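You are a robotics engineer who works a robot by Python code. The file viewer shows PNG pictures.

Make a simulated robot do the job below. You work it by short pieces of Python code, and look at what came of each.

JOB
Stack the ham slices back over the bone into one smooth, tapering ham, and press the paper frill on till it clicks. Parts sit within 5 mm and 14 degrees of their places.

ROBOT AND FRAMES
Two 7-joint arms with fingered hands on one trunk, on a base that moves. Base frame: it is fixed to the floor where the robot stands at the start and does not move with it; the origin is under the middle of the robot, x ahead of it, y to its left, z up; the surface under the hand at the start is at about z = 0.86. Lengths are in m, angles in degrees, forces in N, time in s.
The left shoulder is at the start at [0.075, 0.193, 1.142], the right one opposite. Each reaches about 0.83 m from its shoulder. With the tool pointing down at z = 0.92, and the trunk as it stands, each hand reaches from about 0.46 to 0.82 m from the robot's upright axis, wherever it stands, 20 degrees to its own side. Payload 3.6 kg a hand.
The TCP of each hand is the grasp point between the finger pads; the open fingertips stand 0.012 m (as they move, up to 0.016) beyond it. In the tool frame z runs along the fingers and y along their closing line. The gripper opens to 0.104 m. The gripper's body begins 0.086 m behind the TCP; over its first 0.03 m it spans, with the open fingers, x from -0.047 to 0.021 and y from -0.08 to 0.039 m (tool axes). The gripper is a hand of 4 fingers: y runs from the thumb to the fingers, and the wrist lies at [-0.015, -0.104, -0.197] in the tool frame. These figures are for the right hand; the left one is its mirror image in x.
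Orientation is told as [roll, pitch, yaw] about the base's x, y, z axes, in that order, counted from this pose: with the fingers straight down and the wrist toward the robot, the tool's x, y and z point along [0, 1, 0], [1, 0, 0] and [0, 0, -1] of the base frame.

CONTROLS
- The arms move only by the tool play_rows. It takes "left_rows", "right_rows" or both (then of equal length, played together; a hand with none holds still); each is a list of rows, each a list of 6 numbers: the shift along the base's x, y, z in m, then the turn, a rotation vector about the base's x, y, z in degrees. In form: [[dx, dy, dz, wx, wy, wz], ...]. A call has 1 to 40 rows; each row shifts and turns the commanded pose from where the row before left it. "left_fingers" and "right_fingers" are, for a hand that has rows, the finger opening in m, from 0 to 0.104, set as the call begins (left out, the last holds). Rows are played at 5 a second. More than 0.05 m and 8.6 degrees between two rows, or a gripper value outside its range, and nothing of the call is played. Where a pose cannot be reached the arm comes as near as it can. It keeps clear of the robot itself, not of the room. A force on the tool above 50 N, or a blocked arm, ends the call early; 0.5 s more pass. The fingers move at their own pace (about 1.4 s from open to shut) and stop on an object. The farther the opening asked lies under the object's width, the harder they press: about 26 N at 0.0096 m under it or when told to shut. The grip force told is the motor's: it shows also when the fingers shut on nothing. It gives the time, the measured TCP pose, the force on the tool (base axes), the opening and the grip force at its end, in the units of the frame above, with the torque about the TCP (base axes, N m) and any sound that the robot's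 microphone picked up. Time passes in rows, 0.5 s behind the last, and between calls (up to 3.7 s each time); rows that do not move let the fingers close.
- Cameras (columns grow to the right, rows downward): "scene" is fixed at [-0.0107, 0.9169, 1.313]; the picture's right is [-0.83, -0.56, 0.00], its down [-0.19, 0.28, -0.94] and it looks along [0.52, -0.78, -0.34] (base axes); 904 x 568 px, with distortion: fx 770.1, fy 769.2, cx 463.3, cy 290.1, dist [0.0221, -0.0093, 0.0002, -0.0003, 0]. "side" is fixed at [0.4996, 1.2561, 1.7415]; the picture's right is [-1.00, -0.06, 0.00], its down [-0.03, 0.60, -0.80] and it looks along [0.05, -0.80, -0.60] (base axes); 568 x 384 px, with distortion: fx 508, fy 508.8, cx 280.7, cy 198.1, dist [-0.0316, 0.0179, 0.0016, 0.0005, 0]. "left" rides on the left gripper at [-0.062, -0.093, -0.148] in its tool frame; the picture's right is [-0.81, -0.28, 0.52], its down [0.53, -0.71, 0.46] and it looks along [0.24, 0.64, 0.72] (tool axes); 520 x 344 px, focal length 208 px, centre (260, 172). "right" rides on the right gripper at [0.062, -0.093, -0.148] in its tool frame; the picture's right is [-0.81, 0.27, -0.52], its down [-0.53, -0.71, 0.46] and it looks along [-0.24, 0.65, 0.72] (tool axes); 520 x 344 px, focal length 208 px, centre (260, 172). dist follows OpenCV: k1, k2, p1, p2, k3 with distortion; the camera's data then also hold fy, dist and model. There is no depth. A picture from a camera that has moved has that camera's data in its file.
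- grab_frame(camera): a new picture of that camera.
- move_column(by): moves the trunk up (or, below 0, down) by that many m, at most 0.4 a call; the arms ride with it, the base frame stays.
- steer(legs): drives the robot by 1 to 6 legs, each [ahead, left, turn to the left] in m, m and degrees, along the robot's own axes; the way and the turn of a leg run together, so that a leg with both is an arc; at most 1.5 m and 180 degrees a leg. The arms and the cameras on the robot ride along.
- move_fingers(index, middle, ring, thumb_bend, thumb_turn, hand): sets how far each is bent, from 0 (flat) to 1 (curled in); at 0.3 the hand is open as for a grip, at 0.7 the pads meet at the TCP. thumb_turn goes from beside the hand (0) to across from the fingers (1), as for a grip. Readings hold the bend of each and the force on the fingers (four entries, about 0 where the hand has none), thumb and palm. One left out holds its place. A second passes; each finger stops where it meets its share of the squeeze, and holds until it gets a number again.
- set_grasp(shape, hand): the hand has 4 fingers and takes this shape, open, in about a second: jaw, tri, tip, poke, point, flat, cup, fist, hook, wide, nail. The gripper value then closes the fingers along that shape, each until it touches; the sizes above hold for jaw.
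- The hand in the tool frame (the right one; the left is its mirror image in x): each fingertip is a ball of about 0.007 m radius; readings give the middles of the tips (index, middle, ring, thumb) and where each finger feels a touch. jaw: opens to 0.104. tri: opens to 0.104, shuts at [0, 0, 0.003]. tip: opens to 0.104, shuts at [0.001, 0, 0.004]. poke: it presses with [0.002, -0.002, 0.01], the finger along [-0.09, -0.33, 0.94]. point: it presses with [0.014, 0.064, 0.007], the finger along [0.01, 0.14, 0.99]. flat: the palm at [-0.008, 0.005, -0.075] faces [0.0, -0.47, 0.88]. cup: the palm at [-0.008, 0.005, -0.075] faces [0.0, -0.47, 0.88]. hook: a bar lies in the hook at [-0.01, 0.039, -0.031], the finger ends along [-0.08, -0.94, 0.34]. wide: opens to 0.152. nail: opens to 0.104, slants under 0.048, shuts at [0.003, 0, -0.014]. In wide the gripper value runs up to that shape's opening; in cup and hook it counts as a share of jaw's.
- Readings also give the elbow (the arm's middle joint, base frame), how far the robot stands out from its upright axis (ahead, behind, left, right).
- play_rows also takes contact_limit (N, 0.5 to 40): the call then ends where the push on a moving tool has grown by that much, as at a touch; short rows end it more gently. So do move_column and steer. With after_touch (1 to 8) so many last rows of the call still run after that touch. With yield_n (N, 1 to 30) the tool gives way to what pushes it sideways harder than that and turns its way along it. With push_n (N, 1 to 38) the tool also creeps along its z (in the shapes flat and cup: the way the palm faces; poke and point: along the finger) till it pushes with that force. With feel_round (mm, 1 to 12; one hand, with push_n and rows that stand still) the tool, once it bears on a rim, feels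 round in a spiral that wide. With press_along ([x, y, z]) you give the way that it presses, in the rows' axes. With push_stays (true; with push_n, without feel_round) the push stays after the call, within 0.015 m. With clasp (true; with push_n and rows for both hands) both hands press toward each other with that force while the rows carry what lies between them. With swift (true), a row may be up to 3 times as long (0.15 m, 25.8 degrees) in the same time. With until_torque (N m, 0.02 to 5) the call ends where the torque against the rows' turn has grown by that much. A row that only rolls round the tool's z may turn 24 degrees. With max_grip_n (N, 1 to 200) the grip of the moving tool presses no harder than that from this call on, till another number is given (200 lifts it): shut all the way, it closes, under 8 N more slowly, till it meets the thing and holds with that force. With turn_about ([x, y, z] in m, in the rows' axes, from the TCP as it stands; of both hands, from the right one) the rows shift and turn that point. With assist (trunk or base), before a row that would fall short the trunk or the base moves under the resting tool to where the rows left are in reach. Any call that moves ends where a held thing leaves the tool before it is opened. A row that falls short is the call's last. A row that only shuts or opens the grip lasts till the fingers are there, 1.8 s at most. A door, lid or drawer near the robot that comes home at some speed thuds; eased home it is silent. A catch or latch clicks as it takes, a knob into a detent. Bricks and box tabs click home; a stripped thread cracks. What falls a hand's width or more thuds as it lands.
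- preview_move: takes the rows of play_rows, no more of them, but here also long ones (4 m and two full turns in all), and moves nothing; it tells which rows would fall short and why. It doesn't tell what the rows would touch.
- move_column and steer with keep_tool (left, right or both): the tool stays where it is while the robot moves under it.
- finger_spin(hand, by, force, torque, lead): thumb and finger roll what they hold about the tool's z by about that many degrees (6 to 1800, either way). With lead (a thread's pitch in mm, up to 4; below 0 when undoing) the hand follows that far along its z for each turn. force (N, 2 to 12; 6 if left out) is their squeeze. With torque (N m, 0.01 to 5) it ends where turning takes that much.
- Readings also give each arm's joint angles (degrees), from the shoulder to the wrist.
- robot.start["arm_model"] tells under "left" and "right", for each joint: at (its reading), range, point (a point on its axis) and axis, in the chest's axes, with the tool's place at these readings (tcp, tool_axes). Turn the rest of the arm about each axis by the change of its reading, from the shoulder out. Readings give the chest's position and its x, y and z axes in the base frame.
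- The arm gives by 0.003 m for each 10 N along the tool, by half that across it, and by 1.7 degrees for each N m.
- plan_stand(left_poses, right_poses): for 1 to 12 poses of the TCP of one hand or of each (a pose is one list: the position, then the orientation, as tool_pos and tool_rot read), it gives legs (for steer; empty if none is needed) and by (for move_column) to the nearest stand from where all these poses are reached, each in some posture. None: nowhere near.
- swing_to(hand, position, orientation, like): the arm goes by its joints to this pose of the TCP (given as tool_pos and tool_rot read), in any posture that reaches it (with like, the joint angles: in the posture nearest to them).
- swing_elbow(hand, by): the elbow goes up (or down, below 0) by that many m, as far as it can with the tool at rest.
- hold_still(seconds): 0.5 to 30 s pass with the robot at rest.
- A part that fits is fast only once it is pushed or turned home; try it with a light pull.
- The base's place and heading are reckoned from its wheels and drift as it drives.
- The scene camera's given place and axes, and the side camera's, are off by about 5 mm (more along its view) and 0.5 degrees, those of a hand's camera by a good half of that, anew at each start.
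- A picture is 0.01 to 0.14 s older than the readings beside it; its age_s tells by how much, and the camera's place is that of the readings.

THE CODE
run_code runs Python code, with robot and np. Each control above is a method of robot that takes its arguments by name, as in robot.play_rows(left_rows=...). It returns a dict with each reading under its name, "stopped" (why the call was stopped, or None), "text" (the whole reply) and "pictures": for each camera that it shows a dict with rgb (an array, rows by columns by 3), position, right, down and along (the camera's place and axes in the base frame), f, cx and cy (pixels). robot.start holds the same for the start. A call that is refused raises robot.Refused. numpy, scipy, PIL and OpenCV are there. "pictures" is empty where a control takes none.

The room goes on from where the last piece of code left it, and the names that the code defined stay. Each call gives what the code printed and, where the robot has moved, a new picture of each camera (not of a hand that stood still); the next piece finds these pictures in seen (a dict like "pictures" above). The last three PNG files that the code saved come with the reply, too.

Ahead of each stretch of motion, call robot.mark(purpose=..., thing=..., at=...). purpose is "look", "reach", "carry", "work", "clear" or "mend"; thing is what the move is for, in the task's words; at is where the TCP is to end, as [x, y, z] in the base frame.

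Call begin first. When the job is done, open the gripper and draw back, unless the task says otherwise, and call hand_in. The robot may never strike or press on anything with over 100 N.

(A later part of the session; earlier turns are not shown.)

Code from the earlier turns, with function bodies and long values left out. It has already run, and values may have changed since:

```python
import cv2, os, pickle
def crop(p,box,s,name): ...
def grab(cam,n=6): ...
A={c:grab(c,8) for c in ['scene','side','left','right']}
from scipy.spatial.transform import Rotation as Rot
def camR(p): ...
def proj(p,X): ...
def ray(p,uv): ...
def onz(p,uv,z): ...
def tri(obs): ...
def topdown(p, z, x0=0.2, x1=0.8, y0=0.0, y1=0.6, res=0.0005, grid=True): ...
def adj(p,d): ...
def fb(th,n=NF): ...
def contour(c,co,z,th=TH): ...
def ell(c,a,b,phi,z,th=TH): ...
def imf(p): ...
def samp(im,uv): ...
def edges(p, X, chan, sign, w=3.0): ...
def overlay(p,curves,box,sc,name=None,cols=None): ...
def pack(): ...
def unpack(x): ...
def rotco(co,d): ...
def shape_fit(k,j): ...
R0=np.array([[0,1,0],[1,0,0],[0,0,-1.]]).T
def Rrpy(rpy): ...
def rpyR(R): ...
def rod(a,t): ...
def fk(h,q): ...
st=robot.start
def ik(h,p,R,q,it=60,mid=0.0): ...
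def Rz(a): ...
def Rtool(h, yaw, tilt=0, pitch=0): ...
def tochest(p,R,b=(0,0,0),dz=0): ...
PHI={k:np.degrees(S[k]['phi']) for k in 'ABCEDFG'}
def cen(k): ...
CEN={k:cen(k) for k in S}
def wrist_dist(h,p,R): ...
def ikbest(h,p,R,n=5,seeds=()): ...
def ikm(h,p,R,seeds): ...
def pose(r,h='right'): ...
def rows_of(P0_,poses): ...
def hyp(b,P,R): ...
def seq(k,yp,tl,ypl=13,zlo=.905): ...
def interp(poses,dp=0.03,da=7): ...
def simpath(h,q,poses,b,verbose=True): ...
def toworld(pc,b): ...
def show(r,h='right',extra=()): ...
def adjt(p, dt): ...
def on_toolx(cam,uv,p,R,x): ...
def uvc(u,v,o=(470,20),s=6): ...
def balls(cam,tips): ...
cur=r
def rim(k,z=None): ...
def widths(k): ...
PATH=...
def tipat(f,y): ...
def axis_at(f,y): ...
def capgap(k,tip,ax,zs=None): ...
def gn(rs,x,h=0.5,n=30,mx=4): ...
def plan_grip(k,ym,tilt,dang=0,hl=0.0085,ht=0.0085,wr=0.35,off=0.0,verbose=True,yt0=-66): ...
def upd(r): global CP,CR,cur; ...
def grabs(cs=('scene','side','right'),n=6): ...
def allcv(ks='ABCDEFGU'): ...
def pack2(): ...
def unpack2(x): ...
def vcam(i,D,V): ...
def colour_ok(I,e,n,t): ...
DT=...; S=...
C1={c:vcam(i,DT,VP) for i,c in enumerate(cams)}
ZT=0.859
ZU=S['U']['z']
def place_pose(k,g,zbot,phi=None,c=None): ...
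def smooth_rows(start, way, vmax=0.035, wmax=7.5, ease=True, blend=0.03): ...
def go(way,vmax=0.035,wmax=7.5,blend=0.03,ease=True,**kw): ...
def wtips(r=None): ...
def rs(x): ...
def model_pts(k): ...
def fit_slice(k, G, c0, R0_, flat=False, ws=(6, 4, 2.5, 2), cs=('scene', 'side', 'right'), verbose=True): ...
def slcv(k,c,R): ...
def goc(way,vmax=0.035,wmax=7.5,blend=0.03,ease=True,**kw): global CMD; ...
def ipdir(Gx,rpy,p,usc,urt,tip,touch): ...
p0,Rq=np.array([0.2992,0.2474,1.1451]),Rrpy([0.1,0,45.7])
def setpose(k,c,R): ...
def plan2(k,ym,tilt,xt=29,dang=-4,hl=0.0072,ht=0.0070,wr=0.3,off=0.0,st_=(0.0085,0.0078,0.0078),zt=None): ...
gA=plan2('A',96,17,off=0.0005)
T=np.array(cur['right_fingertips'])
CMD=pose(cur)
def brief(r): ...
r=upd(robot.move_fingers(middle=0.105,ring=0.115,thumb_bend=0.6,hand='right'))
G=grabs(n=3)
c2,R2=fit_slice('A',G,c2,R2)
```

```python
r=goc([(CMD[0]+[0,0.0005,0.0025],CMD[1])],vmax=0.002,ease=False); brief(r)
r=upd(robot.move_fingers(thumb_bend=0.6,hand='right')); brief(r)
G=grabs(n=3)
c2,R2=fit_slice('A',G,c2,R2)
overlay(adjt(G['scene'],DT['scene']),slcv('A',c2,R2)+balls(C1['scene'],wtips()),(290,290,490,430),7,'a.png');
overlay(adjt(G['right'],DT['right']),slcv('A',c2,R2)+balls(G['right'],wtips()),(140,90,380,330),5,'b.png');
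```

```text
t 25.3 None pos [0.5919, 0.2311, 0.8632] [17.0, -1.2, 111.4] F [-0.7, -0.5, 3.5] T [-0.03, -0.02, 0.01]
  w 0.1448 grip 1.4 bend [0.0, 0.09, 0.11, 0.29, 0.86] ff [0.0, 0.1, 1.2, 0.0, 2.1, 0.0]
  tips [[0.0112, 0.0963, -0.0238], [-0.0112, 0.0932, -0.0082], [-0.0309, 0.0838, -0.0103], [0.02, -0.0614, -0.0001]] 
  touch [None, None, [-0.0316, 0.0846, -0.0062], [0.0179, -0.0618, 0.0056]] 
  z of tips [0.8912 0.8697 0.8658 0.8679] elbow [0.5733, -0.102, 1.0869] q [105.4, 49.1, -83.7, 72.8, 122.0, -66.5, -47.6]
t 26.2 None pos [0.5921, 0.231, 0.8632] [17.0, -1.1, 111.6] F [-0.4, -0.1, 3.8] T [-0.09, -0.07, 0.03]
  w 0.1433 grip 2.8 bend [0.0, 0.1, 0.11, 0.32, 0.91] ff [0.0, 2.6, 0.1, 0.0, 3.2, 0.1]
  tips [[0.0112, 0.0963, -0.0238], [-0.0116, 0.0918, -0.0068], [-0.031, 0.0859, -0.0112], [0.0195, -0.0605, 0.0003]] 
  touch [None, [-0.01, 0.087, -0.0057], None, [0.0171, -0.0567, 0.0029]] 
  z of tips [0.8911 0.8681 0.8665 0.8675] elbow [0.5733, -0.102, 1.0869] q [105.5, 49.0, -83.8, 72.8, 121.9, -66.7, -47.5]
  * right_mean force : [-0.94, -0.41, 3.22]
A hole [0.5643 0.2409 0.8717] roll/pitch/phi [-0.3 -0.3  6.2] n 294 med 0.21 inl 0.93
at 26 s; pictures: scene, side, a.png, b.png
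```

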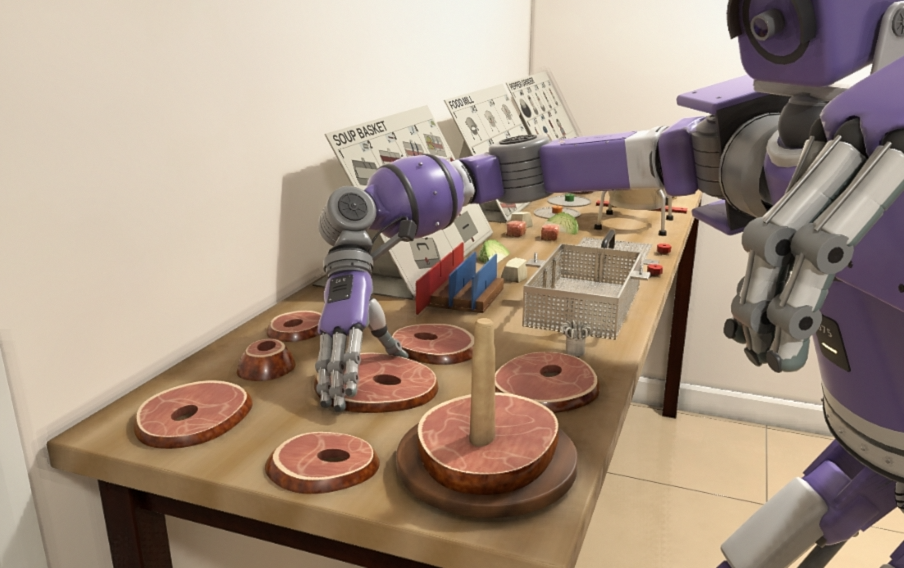

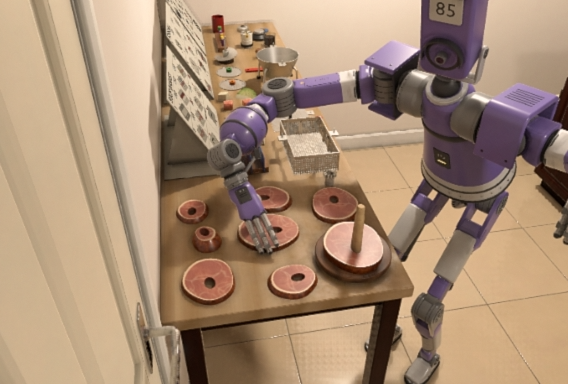

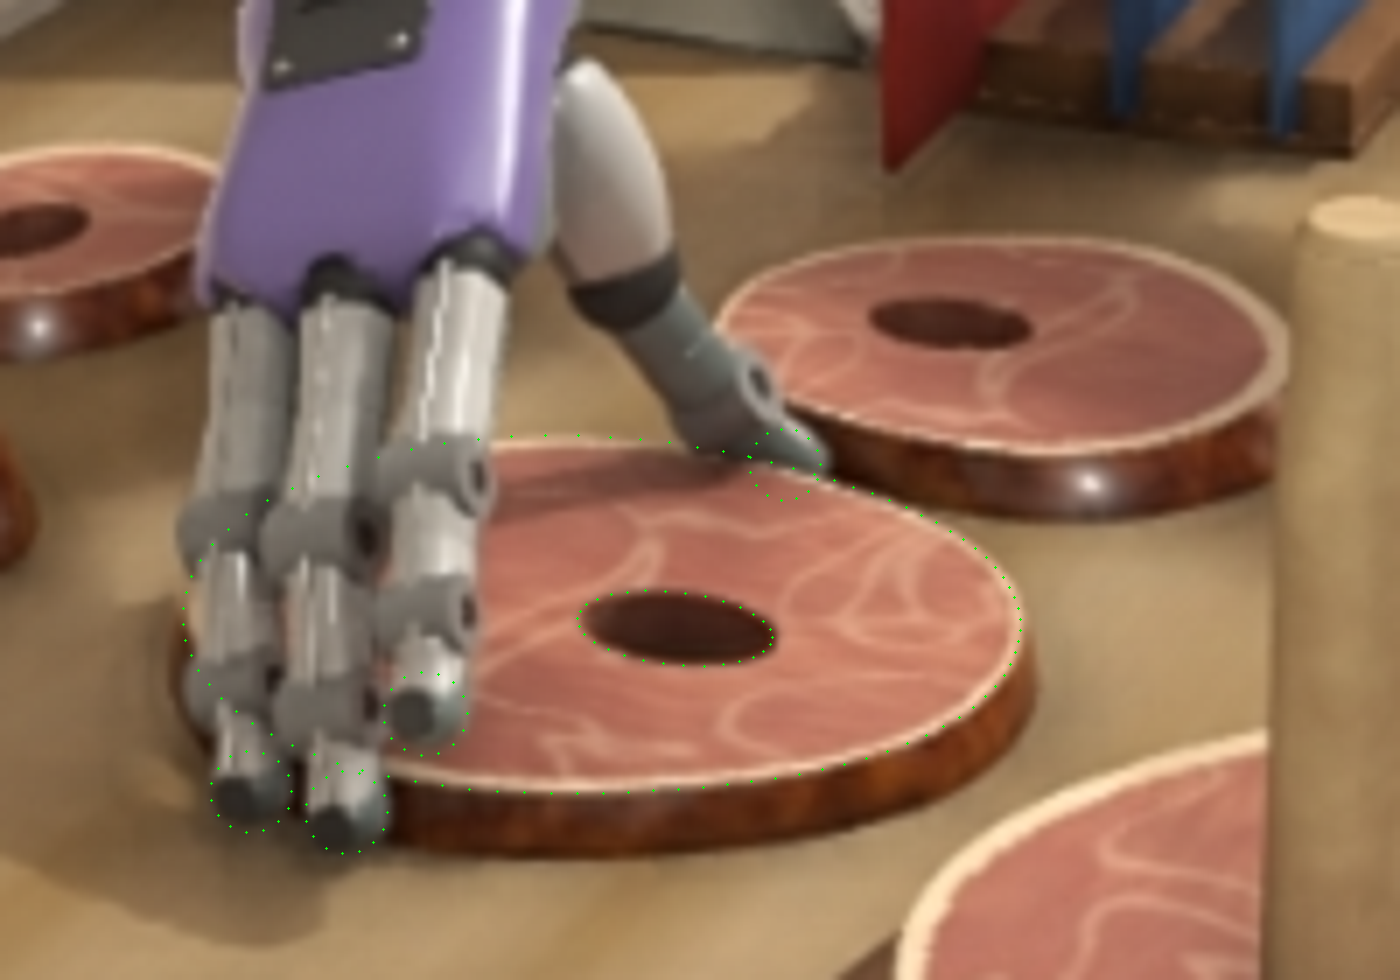

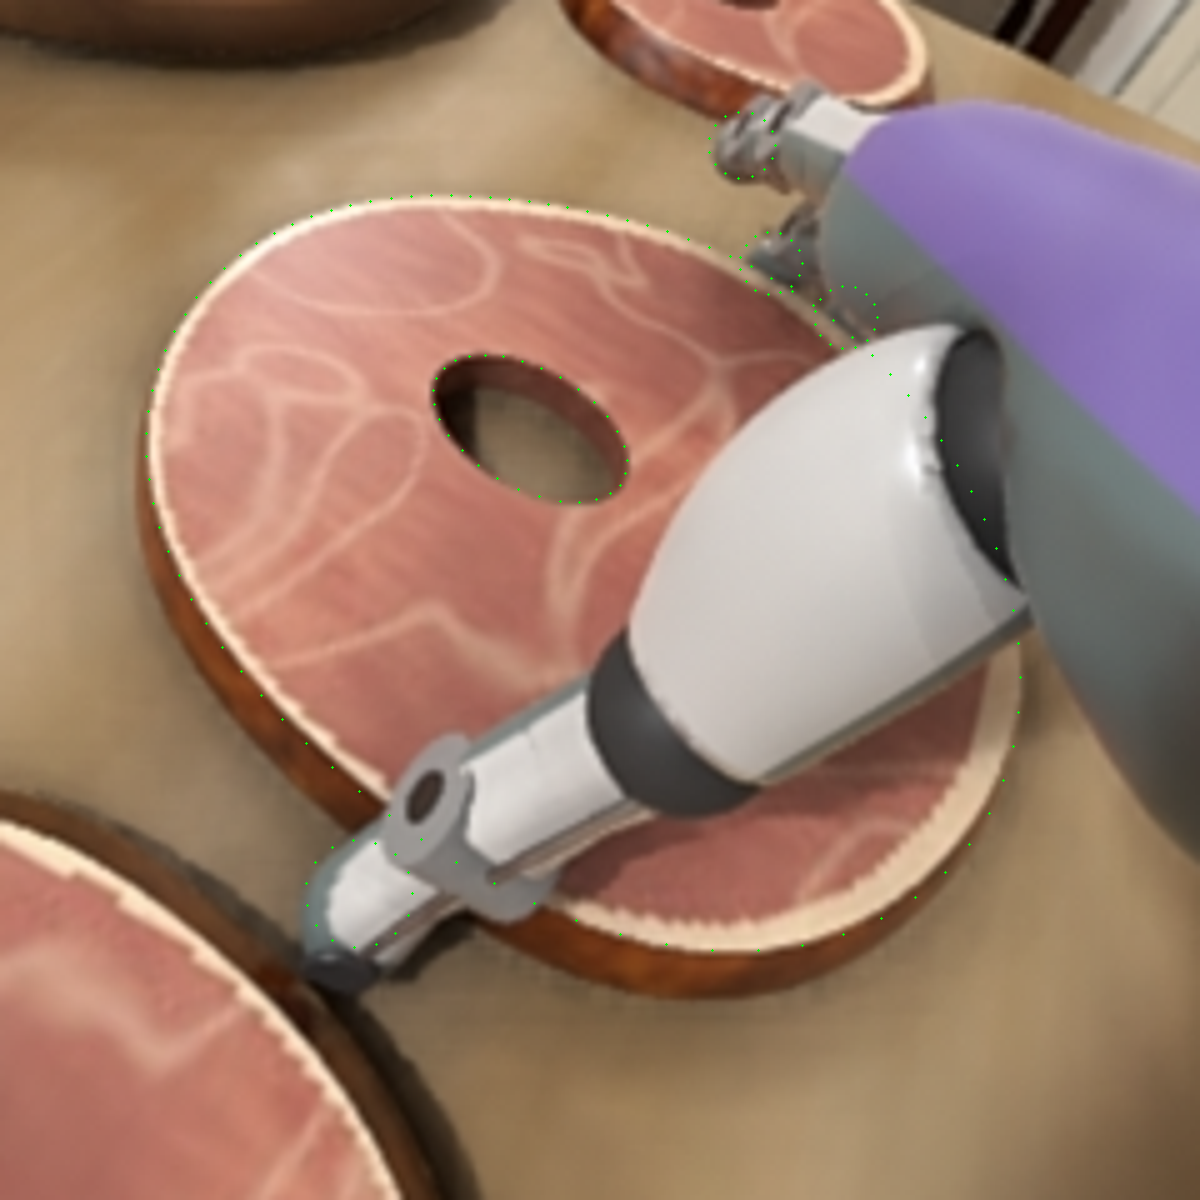

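```python
r=upd(robot.hold_still(seconds=0.5)); brief(r)
```

```text
t 26.7 None pos [0.5923, 0.2309, 0.8631] [17.0, -1.1, 111.5] F [-0.7, 0.4, 3.9] T [-0.11, 0.01, 0.0]
  w 0.1433 grip 2.8 bend [0.0, 0.1, 0.11, 0.32, 0.91] ff [0.1, 1.8, 0.2, 0.0, 3.3, 0.0]
  tips [[0.0112, 0.0963, -0.0238], [-0.0104, 0.092, -0.0068], [-0.031, 0.0859, -0.0112], [0.0195, -0.0605, 0.0003]] 
  touch [None, [-0.0112, 0.0872, -0.0057], None, [0.0173, -0.0571, 0.0016]] 
  z of tips [0.891  0.8683 0.8664 0.8674] elbow [0.573, -0.0982, 1.089] q [105.5, 49.0, -83.8, 72.7, 121.9, -66.7, -47.5]
  * right_mean force : [-0.78, 0.24, 3.0]
at 27 s; pictures: scene, side
```

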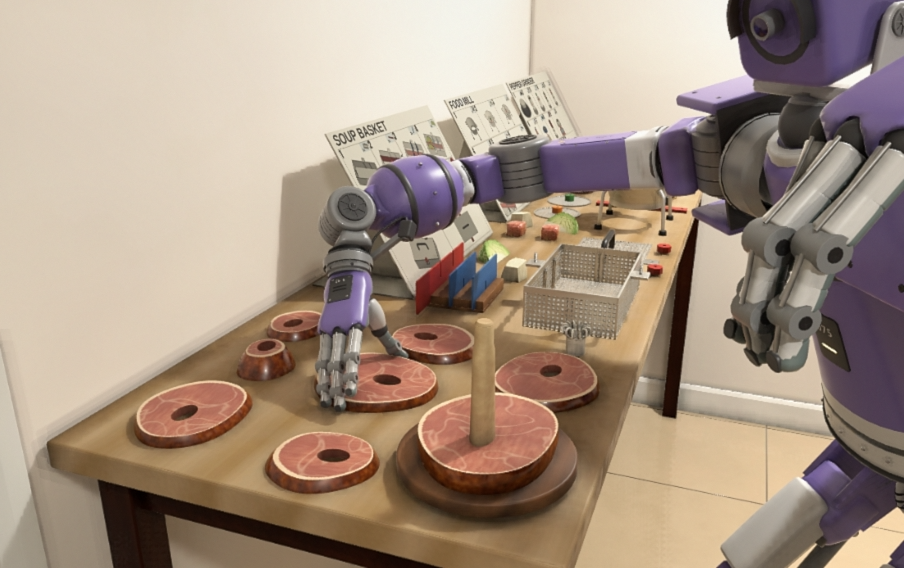

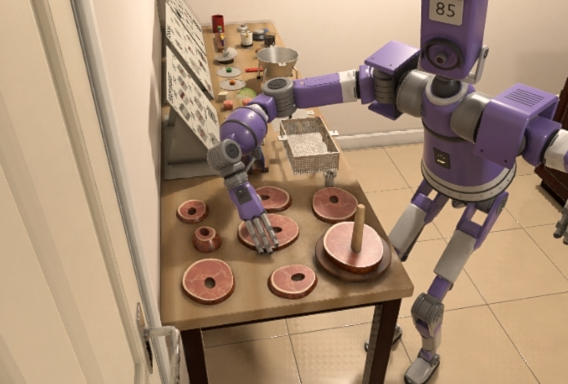

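```python
r=goc([(CMD[0]+[0,0,0.008],CMD[1])],vmax=0.002,ease=False,max_grip_n=200); brief(r)
G=grabs(n=3)
c2,R2=fit_slice('A',G,c2+[0,0,0.002],R2)
overlay(adjt(G['scene'],DT['scene']),slcv('A',c2,R2)+balls(C1['scene'],wtips()),(290,290,490,430),7,'a.png');
overlay(adjt(G['right'],DT['right']),slcv('A',c2,R2)+balls(G['right'],wtips()),(140,90,380,330),5,'b.png');
```

```text
t 28.2 None pos [0.5944, 0.2305, 0.8682] [17.0, -1.1, 111.4] F [-0.7, -1.6, 1.0] T [-0.03, 0.0, 0.02]
  w 0.1388 grip 0.4 bend [0.0, 0.1, 0.11, 0.32, 0.88] ff [0.0, 0.0, 0.1, 0.0, 1.3, 0.1]
  tips [[0.0112, 0.0963, -0.0238], [-0.0097, 0.0916, -0.0088], [-0.031, 0.0859, -0.0112], [0.0205, -0.0553, 0.0019]] 
  touch [None, None, None, [0.0177, -0.0487, 0.0028]] 
  z of tips [0.8961 0.8755 0.8715 0.8713] elbow [0.5717, -0.0998, 1.0857] q [106.0, 49.3, -83.4, 73.0, 121.9, -67.3, -47.0]
A hole [0.5644 0.2419 0.872 ] roll/pitch/phi [-0.4 -0.3  7.2] n 304 med 0.29 inl 0.87
at 28 s; pictures: scene, right, side, a.png, b.png
```

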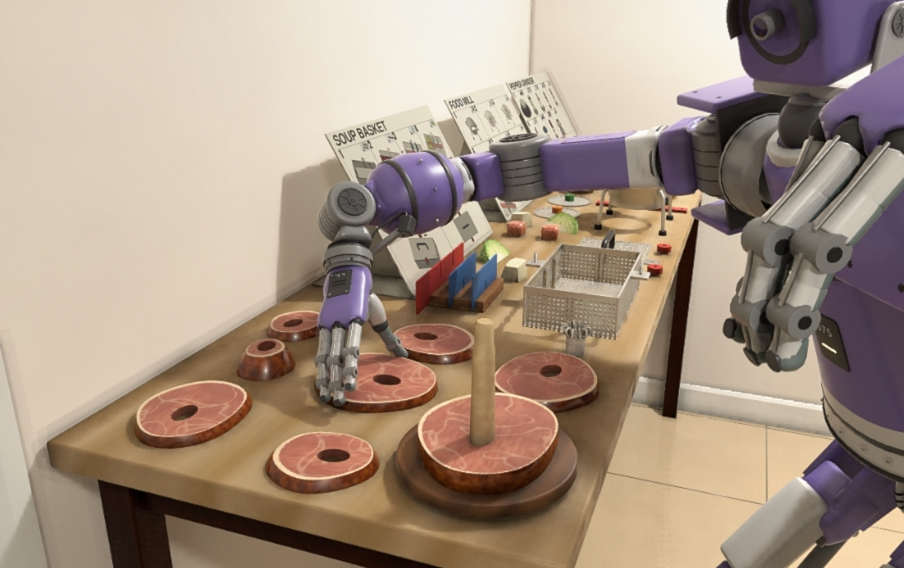

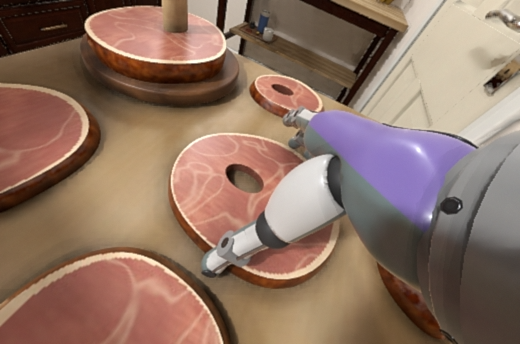

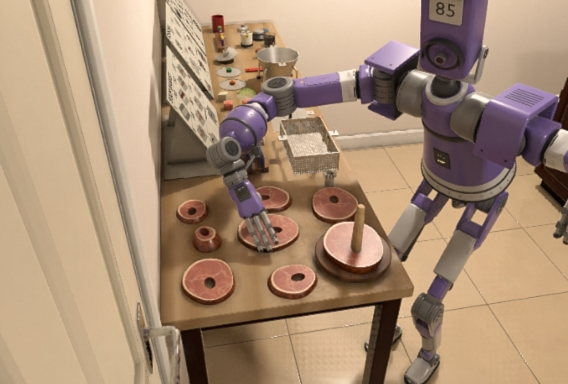

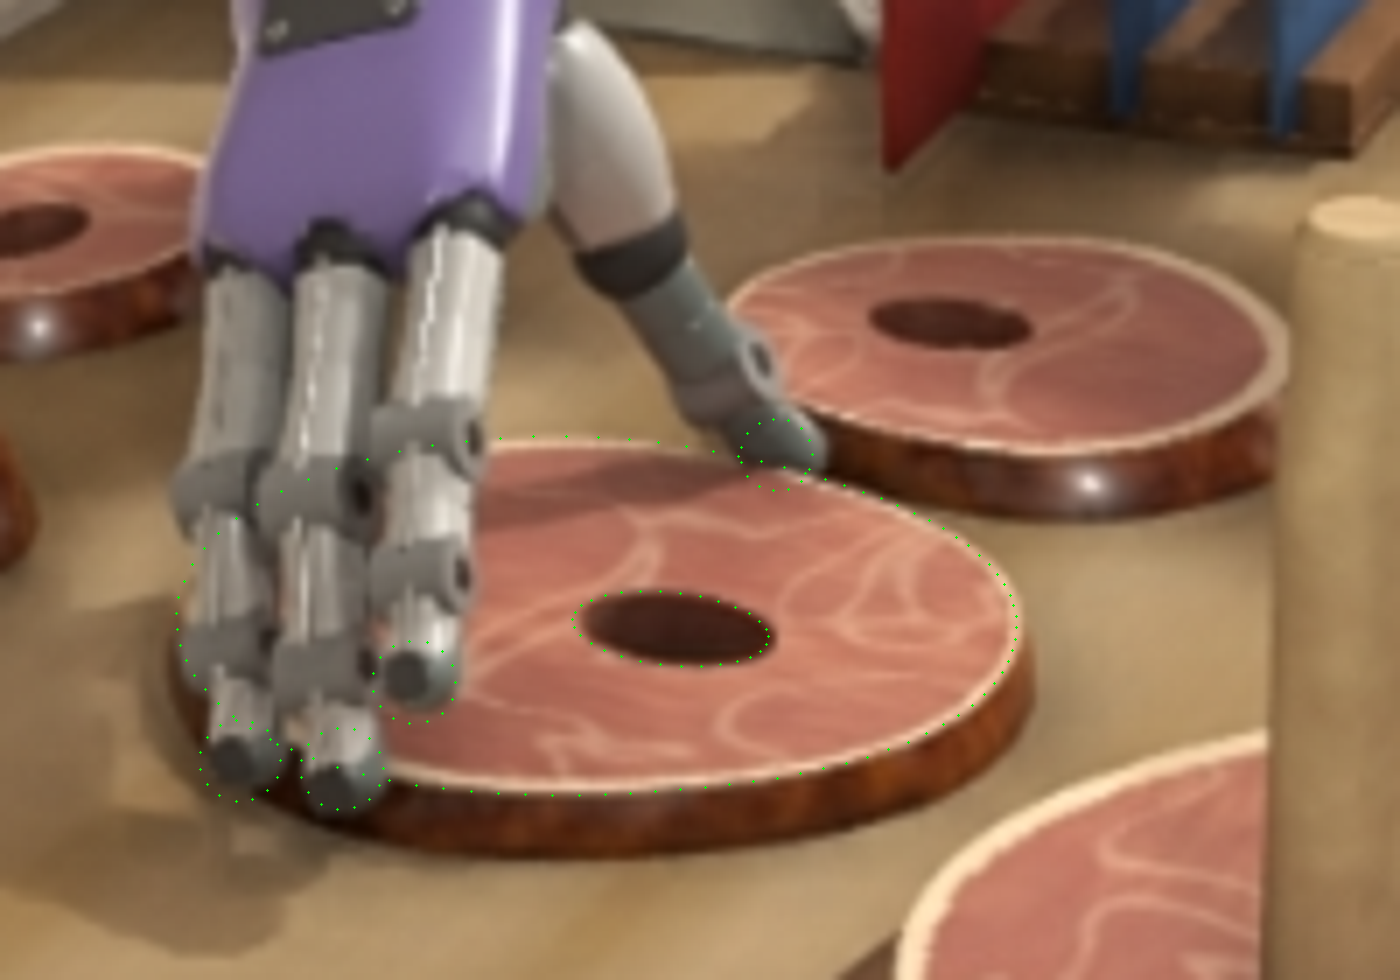

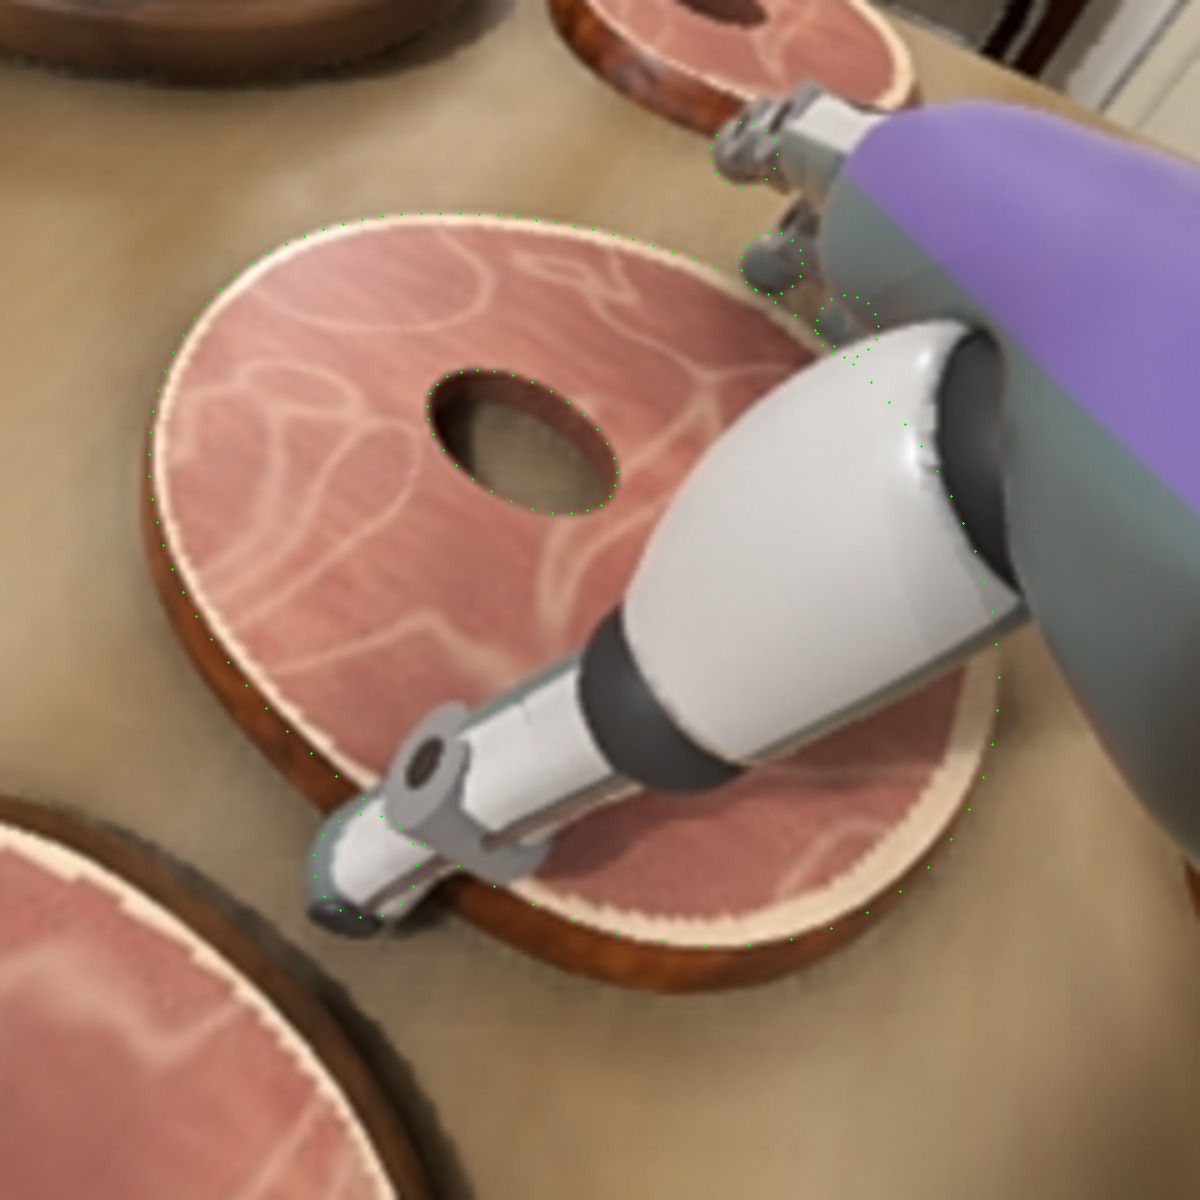

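```python
c2,R2=fit_slice('A',G,[*c2[:2],0.8712],Rz(7),flat=True,cs=('scene','side')); setpose('A',c2,R2)
cE,RE=fit_slice('E',G,[*S['E']['c'],0.8712],Rz(PHI['E']),flat=True,cs=('scene','side')); print(S['E']['c'],PHI['E']); setpose('E',cE,RE)
for dang in [-16,-10,-4,2,8]:
    g=plan2('A',97,14,xt=-4,dang=dang,hl=0.0082,ht=0.0095,zt=2.7,st_=(0.009,0.0075,0.0075))
    t=g[0]+g[1]@np.array([-4,-56,2.6])*1e-3; print('   dang',dang,'gap to E',np.linalg.norm(rim('E')[:,:2]-t[:2],axis=1).min())
```

```text
A hole [0.5642 0.2403 0.8712] roll/pitch/phi [-0.  -0.   7.3] n 200 med 0.18 inl 0.95
E hole [0.6065 0.1012 0.8712] roll/pitch/phi [   0.    -0.  -172.3] n 188 med 0.18 inl 0.98
[0.6067 0.1038] 188.84965991759105
A res 0.0 p [0.5695 0.2234 0.8671] rpy [14.0552  5.0303 87.5274] span 154.0
  t y -56.2 tip [0.5703 0.167  0.8685] h 9.5
  m y 97.0 tip [0.5864 0.3202 0.8672] h 8.2
  r y 93.2 tip [0.6101 0.3157 0.8707] h 11.7
  bone in tool [[21.2, 11.1, -59.7], [24.8, 9.8, -74.2]]
   dang -16 gap to E 0.018786267149789683
A res 0.0 p [0.5716 0.2221 0.8672] rpy [14.0558  5.0542 93.554 ] span 153.3
  t y -55.5 tip [0.5782 0.1668 0.8685] h 9.5
  m y 97.0 tip [0.5782 0.32   0.8672] h 8.2
  r y 93.2 tip [0.6022 0.318  0.8706] h 11.6
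  bone in tool [[21.5, 13.1, -59.8], [25.1, 11.8, -74.3]]
   dang -10 gap to E 0.01647672279410391
A res 0.0 p [0.5738 0.2209 0.8672] rpy [14.056   5.0655 99.5672] span 152.9
  t y -55.2 tip [0.5862 0.1669 0.8685] h 9.5
  m y 97.0 tip [0.5701 0.319  0.8672] h 8.2
  r y 93.2 tip [0.5942 0.3195 0.8706] h 11.6
  bone in tool [[21.5, 15.2, -60.0], [25.1, 13.8, -74.4]]
   dang -4 gap to E 0.01558347816544605
A res 0.0 p [0.5761 0.22   0.8672] rpy [ 14.056    5.064  105.5661] span 153.0
  t y -55.2 tip [0.594  0.1676 0.8685] h 9.5
  m y 97.0 tip [0.5622 0.3172 0.8672] h 8.2
  r y 93.2 tip [0.5861 0.3202 0.8706] h 11.6
  bone in tool [[21.3, 17.2, -60.2], [24.9, 15.9, -74.7]]
   dang 2 gap to E 0.016055406612964545
A res 0.0 p [0.5785 0.2193 0.8672] rpy [ 14.0557   5.0505 111.5501] span 153.4
  t y -55.6 tip [0.6019 0.1687 0.8685] h 9.5
  m y 97.0 tip [0.5545 0.3146 0.8672] h 8.2
  r y 93.2 tip [0.578  0.32   0.8706] h 11.6
  bone in tool [[20.9, 19.2, -60.5], [24.6, 17.9, -75.0]]
   dang 8 gap to E 0.01782462232906109
at 28 s; pictures: none, as the robot has not moved
```

```python
gA=plan2('A',97.5,23,xt=-4,dang=-6,hl=0.0082,ht=0.0098,zt=2.7,st_=(0.009,0.0075,0.0075),off=0.001)
robot.mark(purpose='mend',thing='largest ham slice',at=[float(v) for v in gA[0]])
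r=goc([(CMD[0]+[0,-0.002,0.006],CMD[1]),(gA[0]+[0,0,0.024],gA[1])],vmax=0.012,wmax=5,blend=0.006)
r=upd(robot.move_fingers(middle=0.0,ring=0.0,thumb_bend=0.31,thumb_turn=1.0,hand='right')); brief(r)
```

```text
A res 0.0 p [0.574  0.2209 0.8686] rpy [23.0743  4.473  98.3155] span 153.1
  t y -54.8 tip [0.5845 0.1669 0.8688] h 9.8
  m y 97.5 tip [0.5737 0.3196 0.8678] h 8.8
  r y 93.3 tip [0.598  0.3189 0.8672] h 8.2
  bone in tool [[30.6, 15.9, -54.2], [36.5, 14.7, -68.0]]
t 30.8 None pos [0.5743, 0.2213, 0.8909] [23.0, 4.4, 98.2] F [-0.6, 0.2, 0.3] T [-0.02, 0.01, 0.02]
  w 0.1417 grip 0.2 bend [0.0, 0.0, 0.0, 0.32, 0.98] ff [0.0, 0.0, 0.0, 0.1, 0.0, 0.0]
  tips [[0.0112, 0.0963, -0.0238], [-0.0104, 0.1056, -0.0197], [-0.0329, 0.0972, -0.0246], [0.0006, -0.0578, 0.0026]] 
  touch None 
  z of tips [0.9097 0.8968 0.8932 0.8932] elbow [0.5757, -0.1255, 1.1053] q [110.4, 54.0, -87.4, 82.9, 119.3, -63.1, -25.3]
  * right_mean force : [0.01, -0.12, 0.02]
at 31 s; pictures: scene, right, side
```

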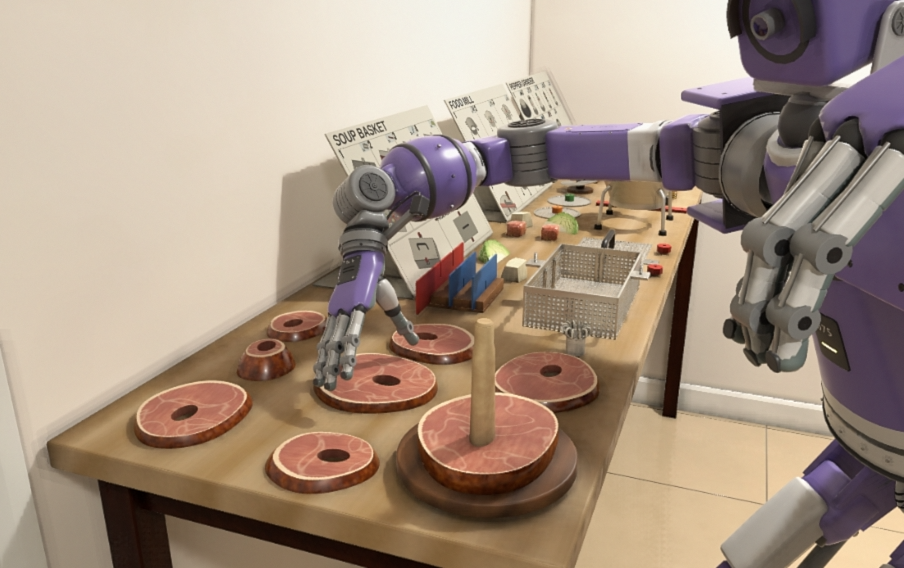

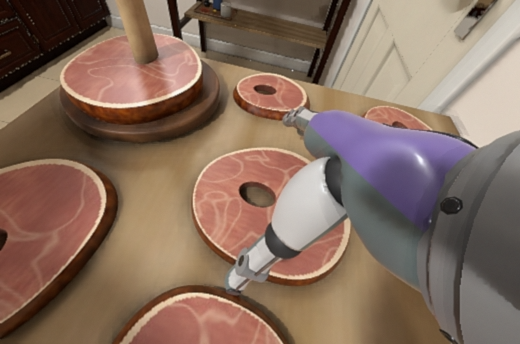

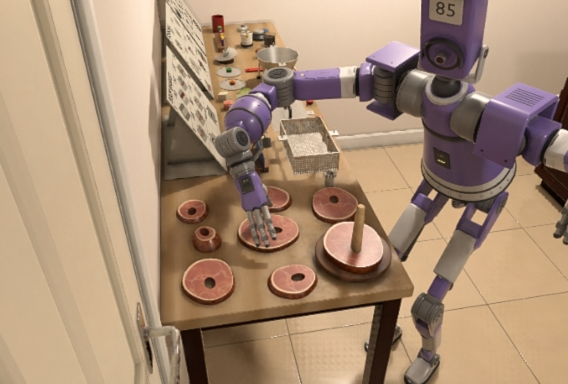

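```python
gA=plan2('A',97.5,23,xt=0.5,dang=-6,hl=0.0085,ht=0.0098,zt=2.7,st_=(0.009,0.0075,0.0075),off=0.001)
r=goc([(gA[0]+[0,0,0.014],gA[1]),gA],vmax=0.007,wmax=4,blend=0.004,contact_limit=4,max_grip_n=18); brief(r)
if not r['stopped']:
    r=upd(robot.move_fingers(middle=0.12,ring=0.10,thumb_bend=0.6,hand='right')); brief(r)
G=grabs(n=3)
c2,R2=fit_slice('A',G,c2,R2)
overlay(adjt(G['scene'],DT['scene']),slcv('A',c2,R2)+balls(C1['scene'],wtips()),(290,290,490,430),7,'a.png');
```

```text
A res 0.0 p [0.5767 0.2209 0.8677] rpy [23.046   3.5223 99.8445] span 153.1
  t y -54.5 tip [0.5845 0.1669 0.8688] h 9.8
  m y 97.5 tip [0.5738 0.3196 0.8686] h 9.6
  r y 92.8 tip [0.5979 0.3189 0.8675] h 8.5
  bone in tool [[32.8, 17.4, -53.9], [38.6, 16.5, -67.7]]
t 32.5 None pos [0.5774, 0.2205, 0.8684] [23.0, 3.3, 99.7] F [-0.3, 0.4, 0.1] T [-0.01, 0.0, 0.02]
  w 0.1411 grip 0.0 bend [0.0, 0.0, 0.0, 0.32, 0.97] ff [0.0, 0.1, 0.1, 0.0, 0.5, 0.0]
  tips [[0.0112, 0.0963, -0.0238], [-0.0104, 0.1056, -0.0197], [-0.0329, 0.0972, -0.0246], [-0.0003, -0.0576, 0.0023]] 
  touch [None, None, None, [0.0011, -0.0657, 0.0062]] 
  z of tips [0.8891 0.8764 0.8726 0.8695] elbow [0.5722, -0.1212, 1.0941] q [106.9, 53.0, -86.5, 80.2, 120.0, -62.1, -30.1]
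t 34.1 None pos [0.5762, 0.2219, 0.8699] [22.9, 2.8, 99.5] F [-2.6, 0.6, 4.8] T [0.07, -0.02, -0.1]
  w 0.1376 grip 9.7 bend [0.0, 0.09, 0.07, 0.2, 1.0] ff [0.1, 4.7, 4.4, 0.0, 8.8, 0.0]
  tips [[0.0112, 0.0963, -0.0238], [-0.011, 0.0941, -0.0092], [-0.0314, 0.0902, -0.0168], [0.0006, -0.0545, 0.0031]] 
  touch [None, [-0.0115, 0.09, -0.0058], [-0.031, 0.0843, -0.016], [-0.0011, -0.0464, 0.0003]] 
  z of tips [0.8914 0.8695 0.8687 0.8699] elbow [0.5723, -0.1189, 1.0963] q [106.9, 53.2, -86.4, 80.5, 120.2, -61.8, -30.1]
  * right_mean force : [-0.47, 1.15, 2.86]
A hole [0.5637 0.237  0.8712] roll/pitch/phi [-0.3 -0.1  6.9] n 298 med 0.18 inl 0.95
at 34 s; pictures: scene, right, side, a.png
```

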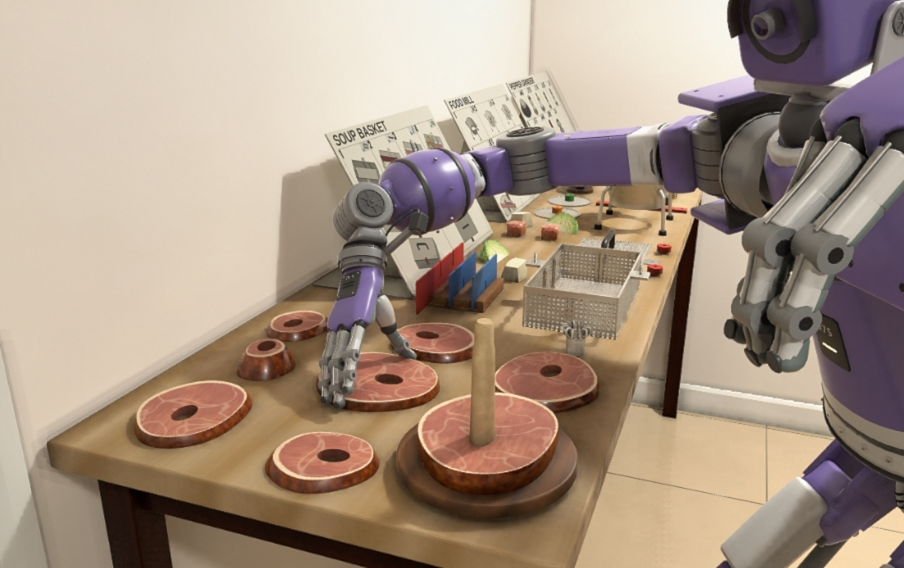

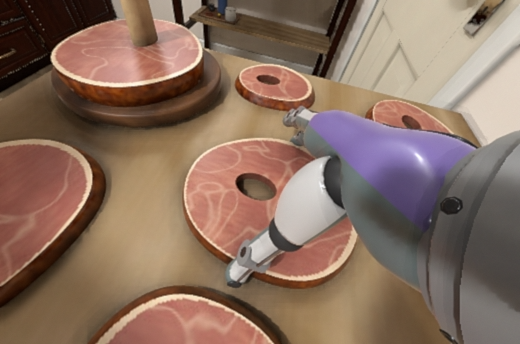

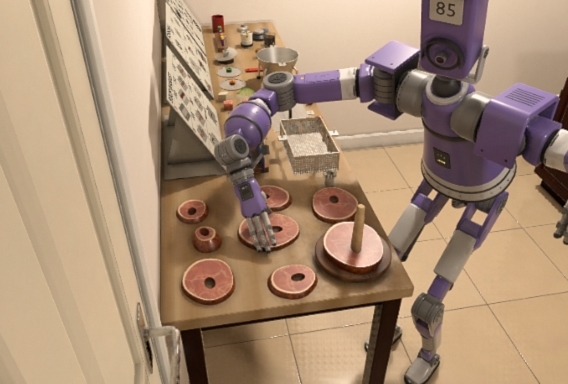

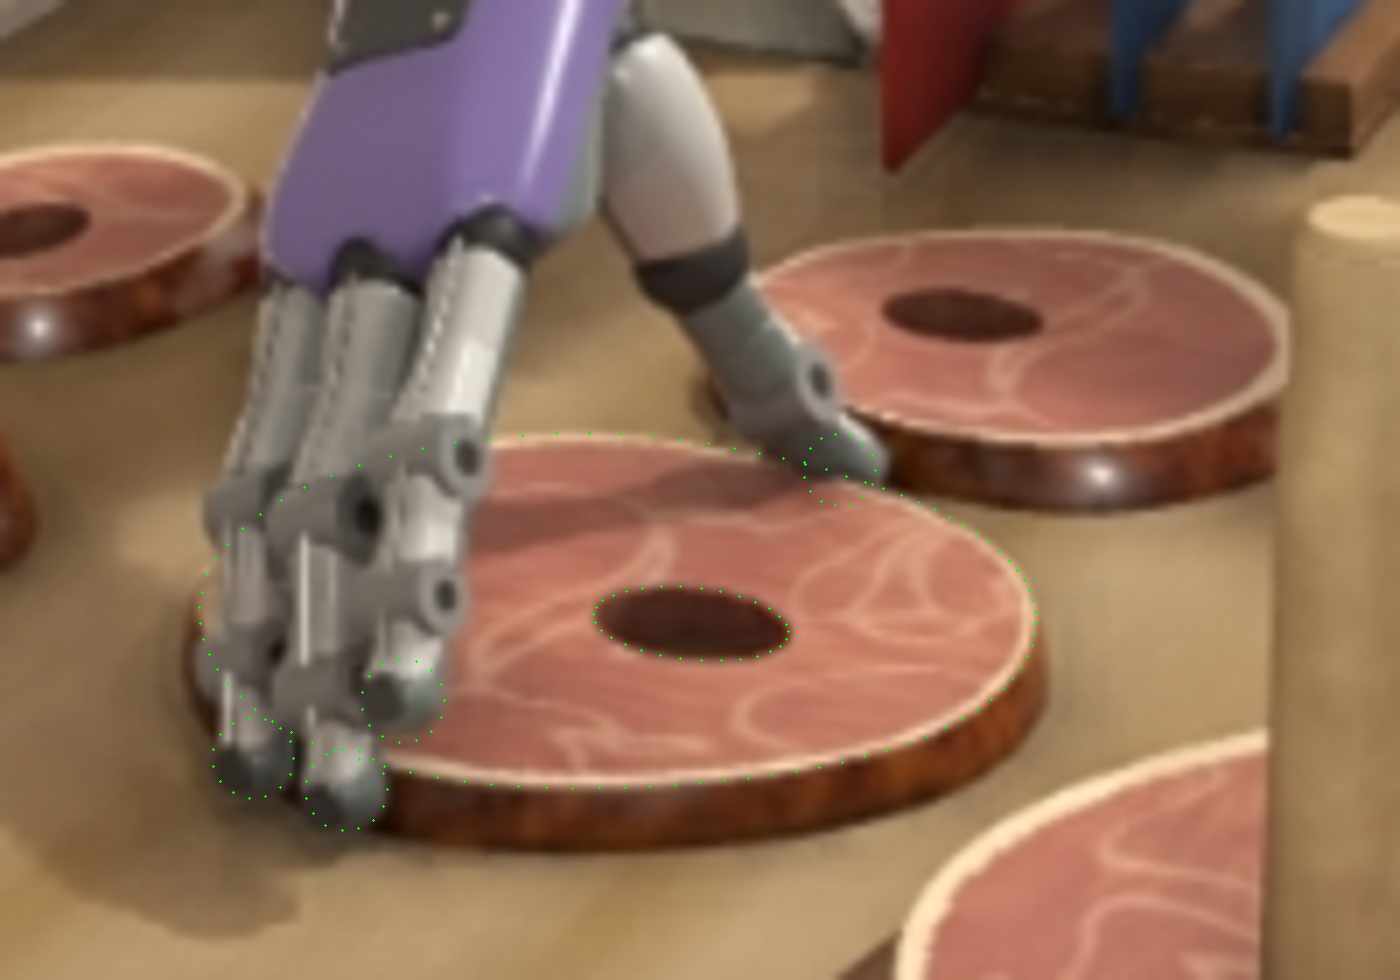

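```python
robot.mark(purpose='carry',thing='largest ham slice',at=[float(v) for v in place_pose('A',gA,ZU)[0]])
r=goc([(CMD[0]+[0,0,0.016],CMD[1])],vmax=0.004); brief(r)
G=grabs(n=3)
c2,R2=fit_slice('A',G,c2+[0,0,0.008],R2,ws=(10,6,4,2.5,2))
overlay(adjt(G['scene'],DT['scene']),slcv('A',c2,R2)+balls(C1['scene'],wtips()),(290,290,490,430),7,'a.png');
```

```text
t 35.9 stopped in row 6 (right hand): the held thing left the tool; the commanded pose is now the measured one pos [0.577, 0.2218, 0.8818] [22.9, 3.1, 99.8] F [-0.1, 0.6, 1.2] T [0.05, -0.03, -0.01]
  w 0.1262 grip 1.2 bend [0.0, 0.14, 0.12, 0.33, 1.0] ff [0.0, 1.5, 0.0, 0.0, 0.7, 0.0]
  tips [[0.0112, 0.0963, -0.0238], [-0.0128, 0.0854, -0.0027], [-0.0319, 0.0842, -0.0113], [0.002, -0.0413, 0.0056]] 
  touch [None, [-0.0143, 0.0812, 0.0001], None, [-0.0038, -0.0461, 0.0119]] 
  z of tips [0.9028 0.8747 0.8752 0.8797] elbow [0.5719, -0.1218, 1.0964] q [108.1, 53.3, -85.8, 80.8, 120.0, -63.3, -28.9]
  * stopped in row 6 (right hand) : the held thing left the tool; the commanded pose is now the measured one
A hole [0.5656 0.2323 0.8722] roll/pitch/phi [-0.3 -0.4  8.1] n 300 med 0.29 inl 0.93
at 36 s; pictures: scene, right, side, a.png
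```

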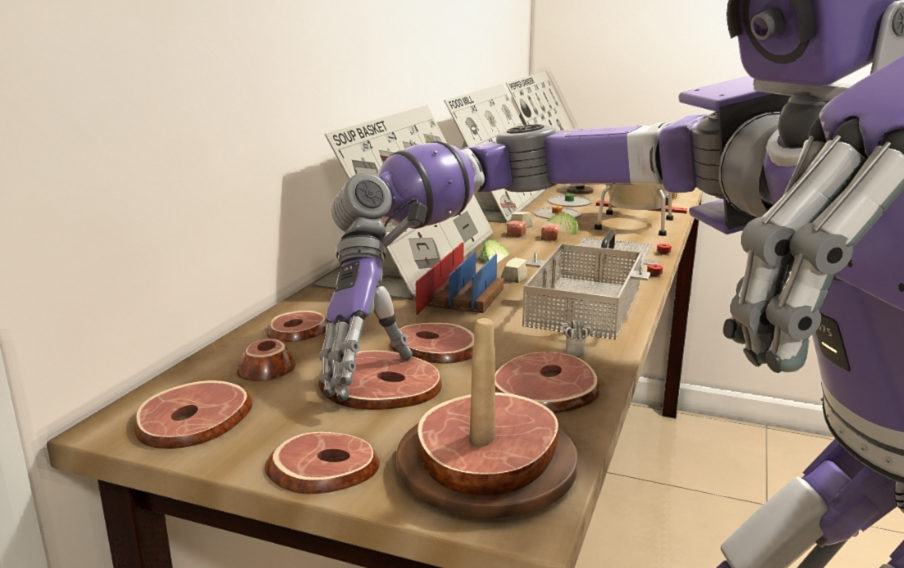

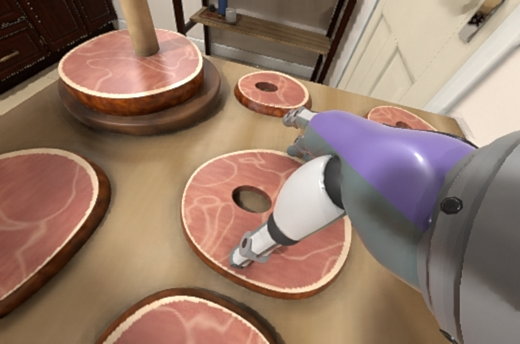

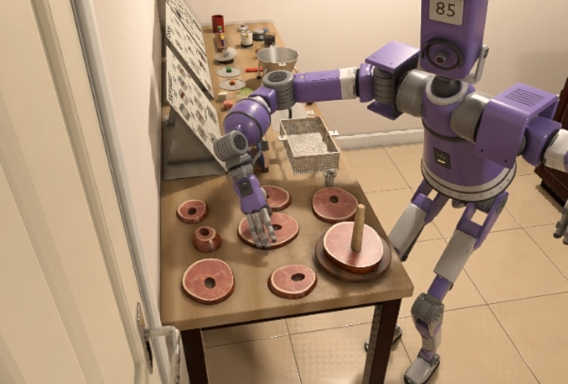

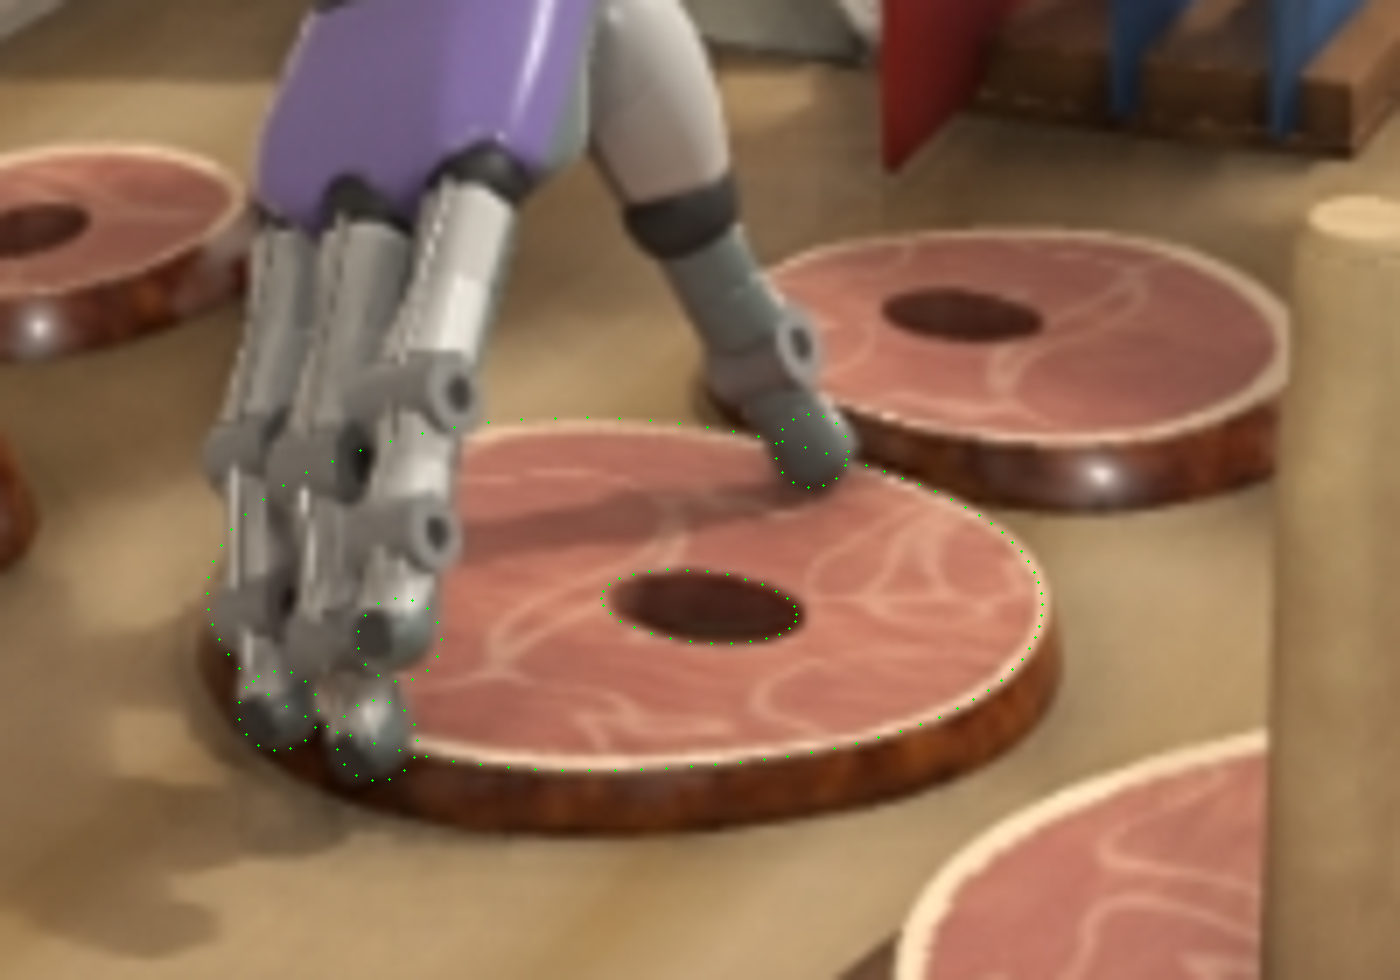

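```python
def hand_pt(uv,x):
    p,R=pose(st); return on_toolx(adjt(A['right'],DT['right']),np.array(uv,float),p,R,x)*1e3
print('jaw open cap',hand_pt((240.6,263.2),.008),'nail',hand_pt((234,293.3),.0))
print('loaded cap',hand_pt((243.5,252.5),.008),'nail',hand_pt((233,284),.0))
print('loaded cap tri')
pL,RL=np.array([0.5762,0.2219,0.8699]),Rrpy([22.9,2.8,99.5])
pS,RS=pose(st); camA=adjt(A['right'],DT['right']); Q=RL@RS.T
camL=dict(camA,position=pL+Q@(camA['position']-pS),right=Q@camA['right'],down=Q@camA['down'],along=Q@camA['along'])
X,e=tri([(C1['scene'],uvc(818,378,(290,290),7)),(camL,np.array([243.5,252.5]))]); print(RL.T@(X-pL)*1e3,e)
crop(G['right'],(200,200,310,300),10,'a.png'); crop(A['right'],(200,200,310,300),10,'b.png')
print(os.listdir('.'))
```

```text
jaw open cap [  8.     -53.2603 -19.2908] nail [  0.     -67.1386  -5.3311]
loaded cap [  8.     -46.2069 -18.2413] nail [  0.     -61.2012   1.1742]
loaded cap tri
[  9.1837 -46.994  -18.6719] [array([-0.8, -0.1]), array([-1.6,  0.3])]
['now.json', '.link', '.new', 'a.png', '.mark', 'c.png', '.shown', 'printed.txt', 'pics', 'b.png']
at 36 s; pictures: a.png, b.png
```

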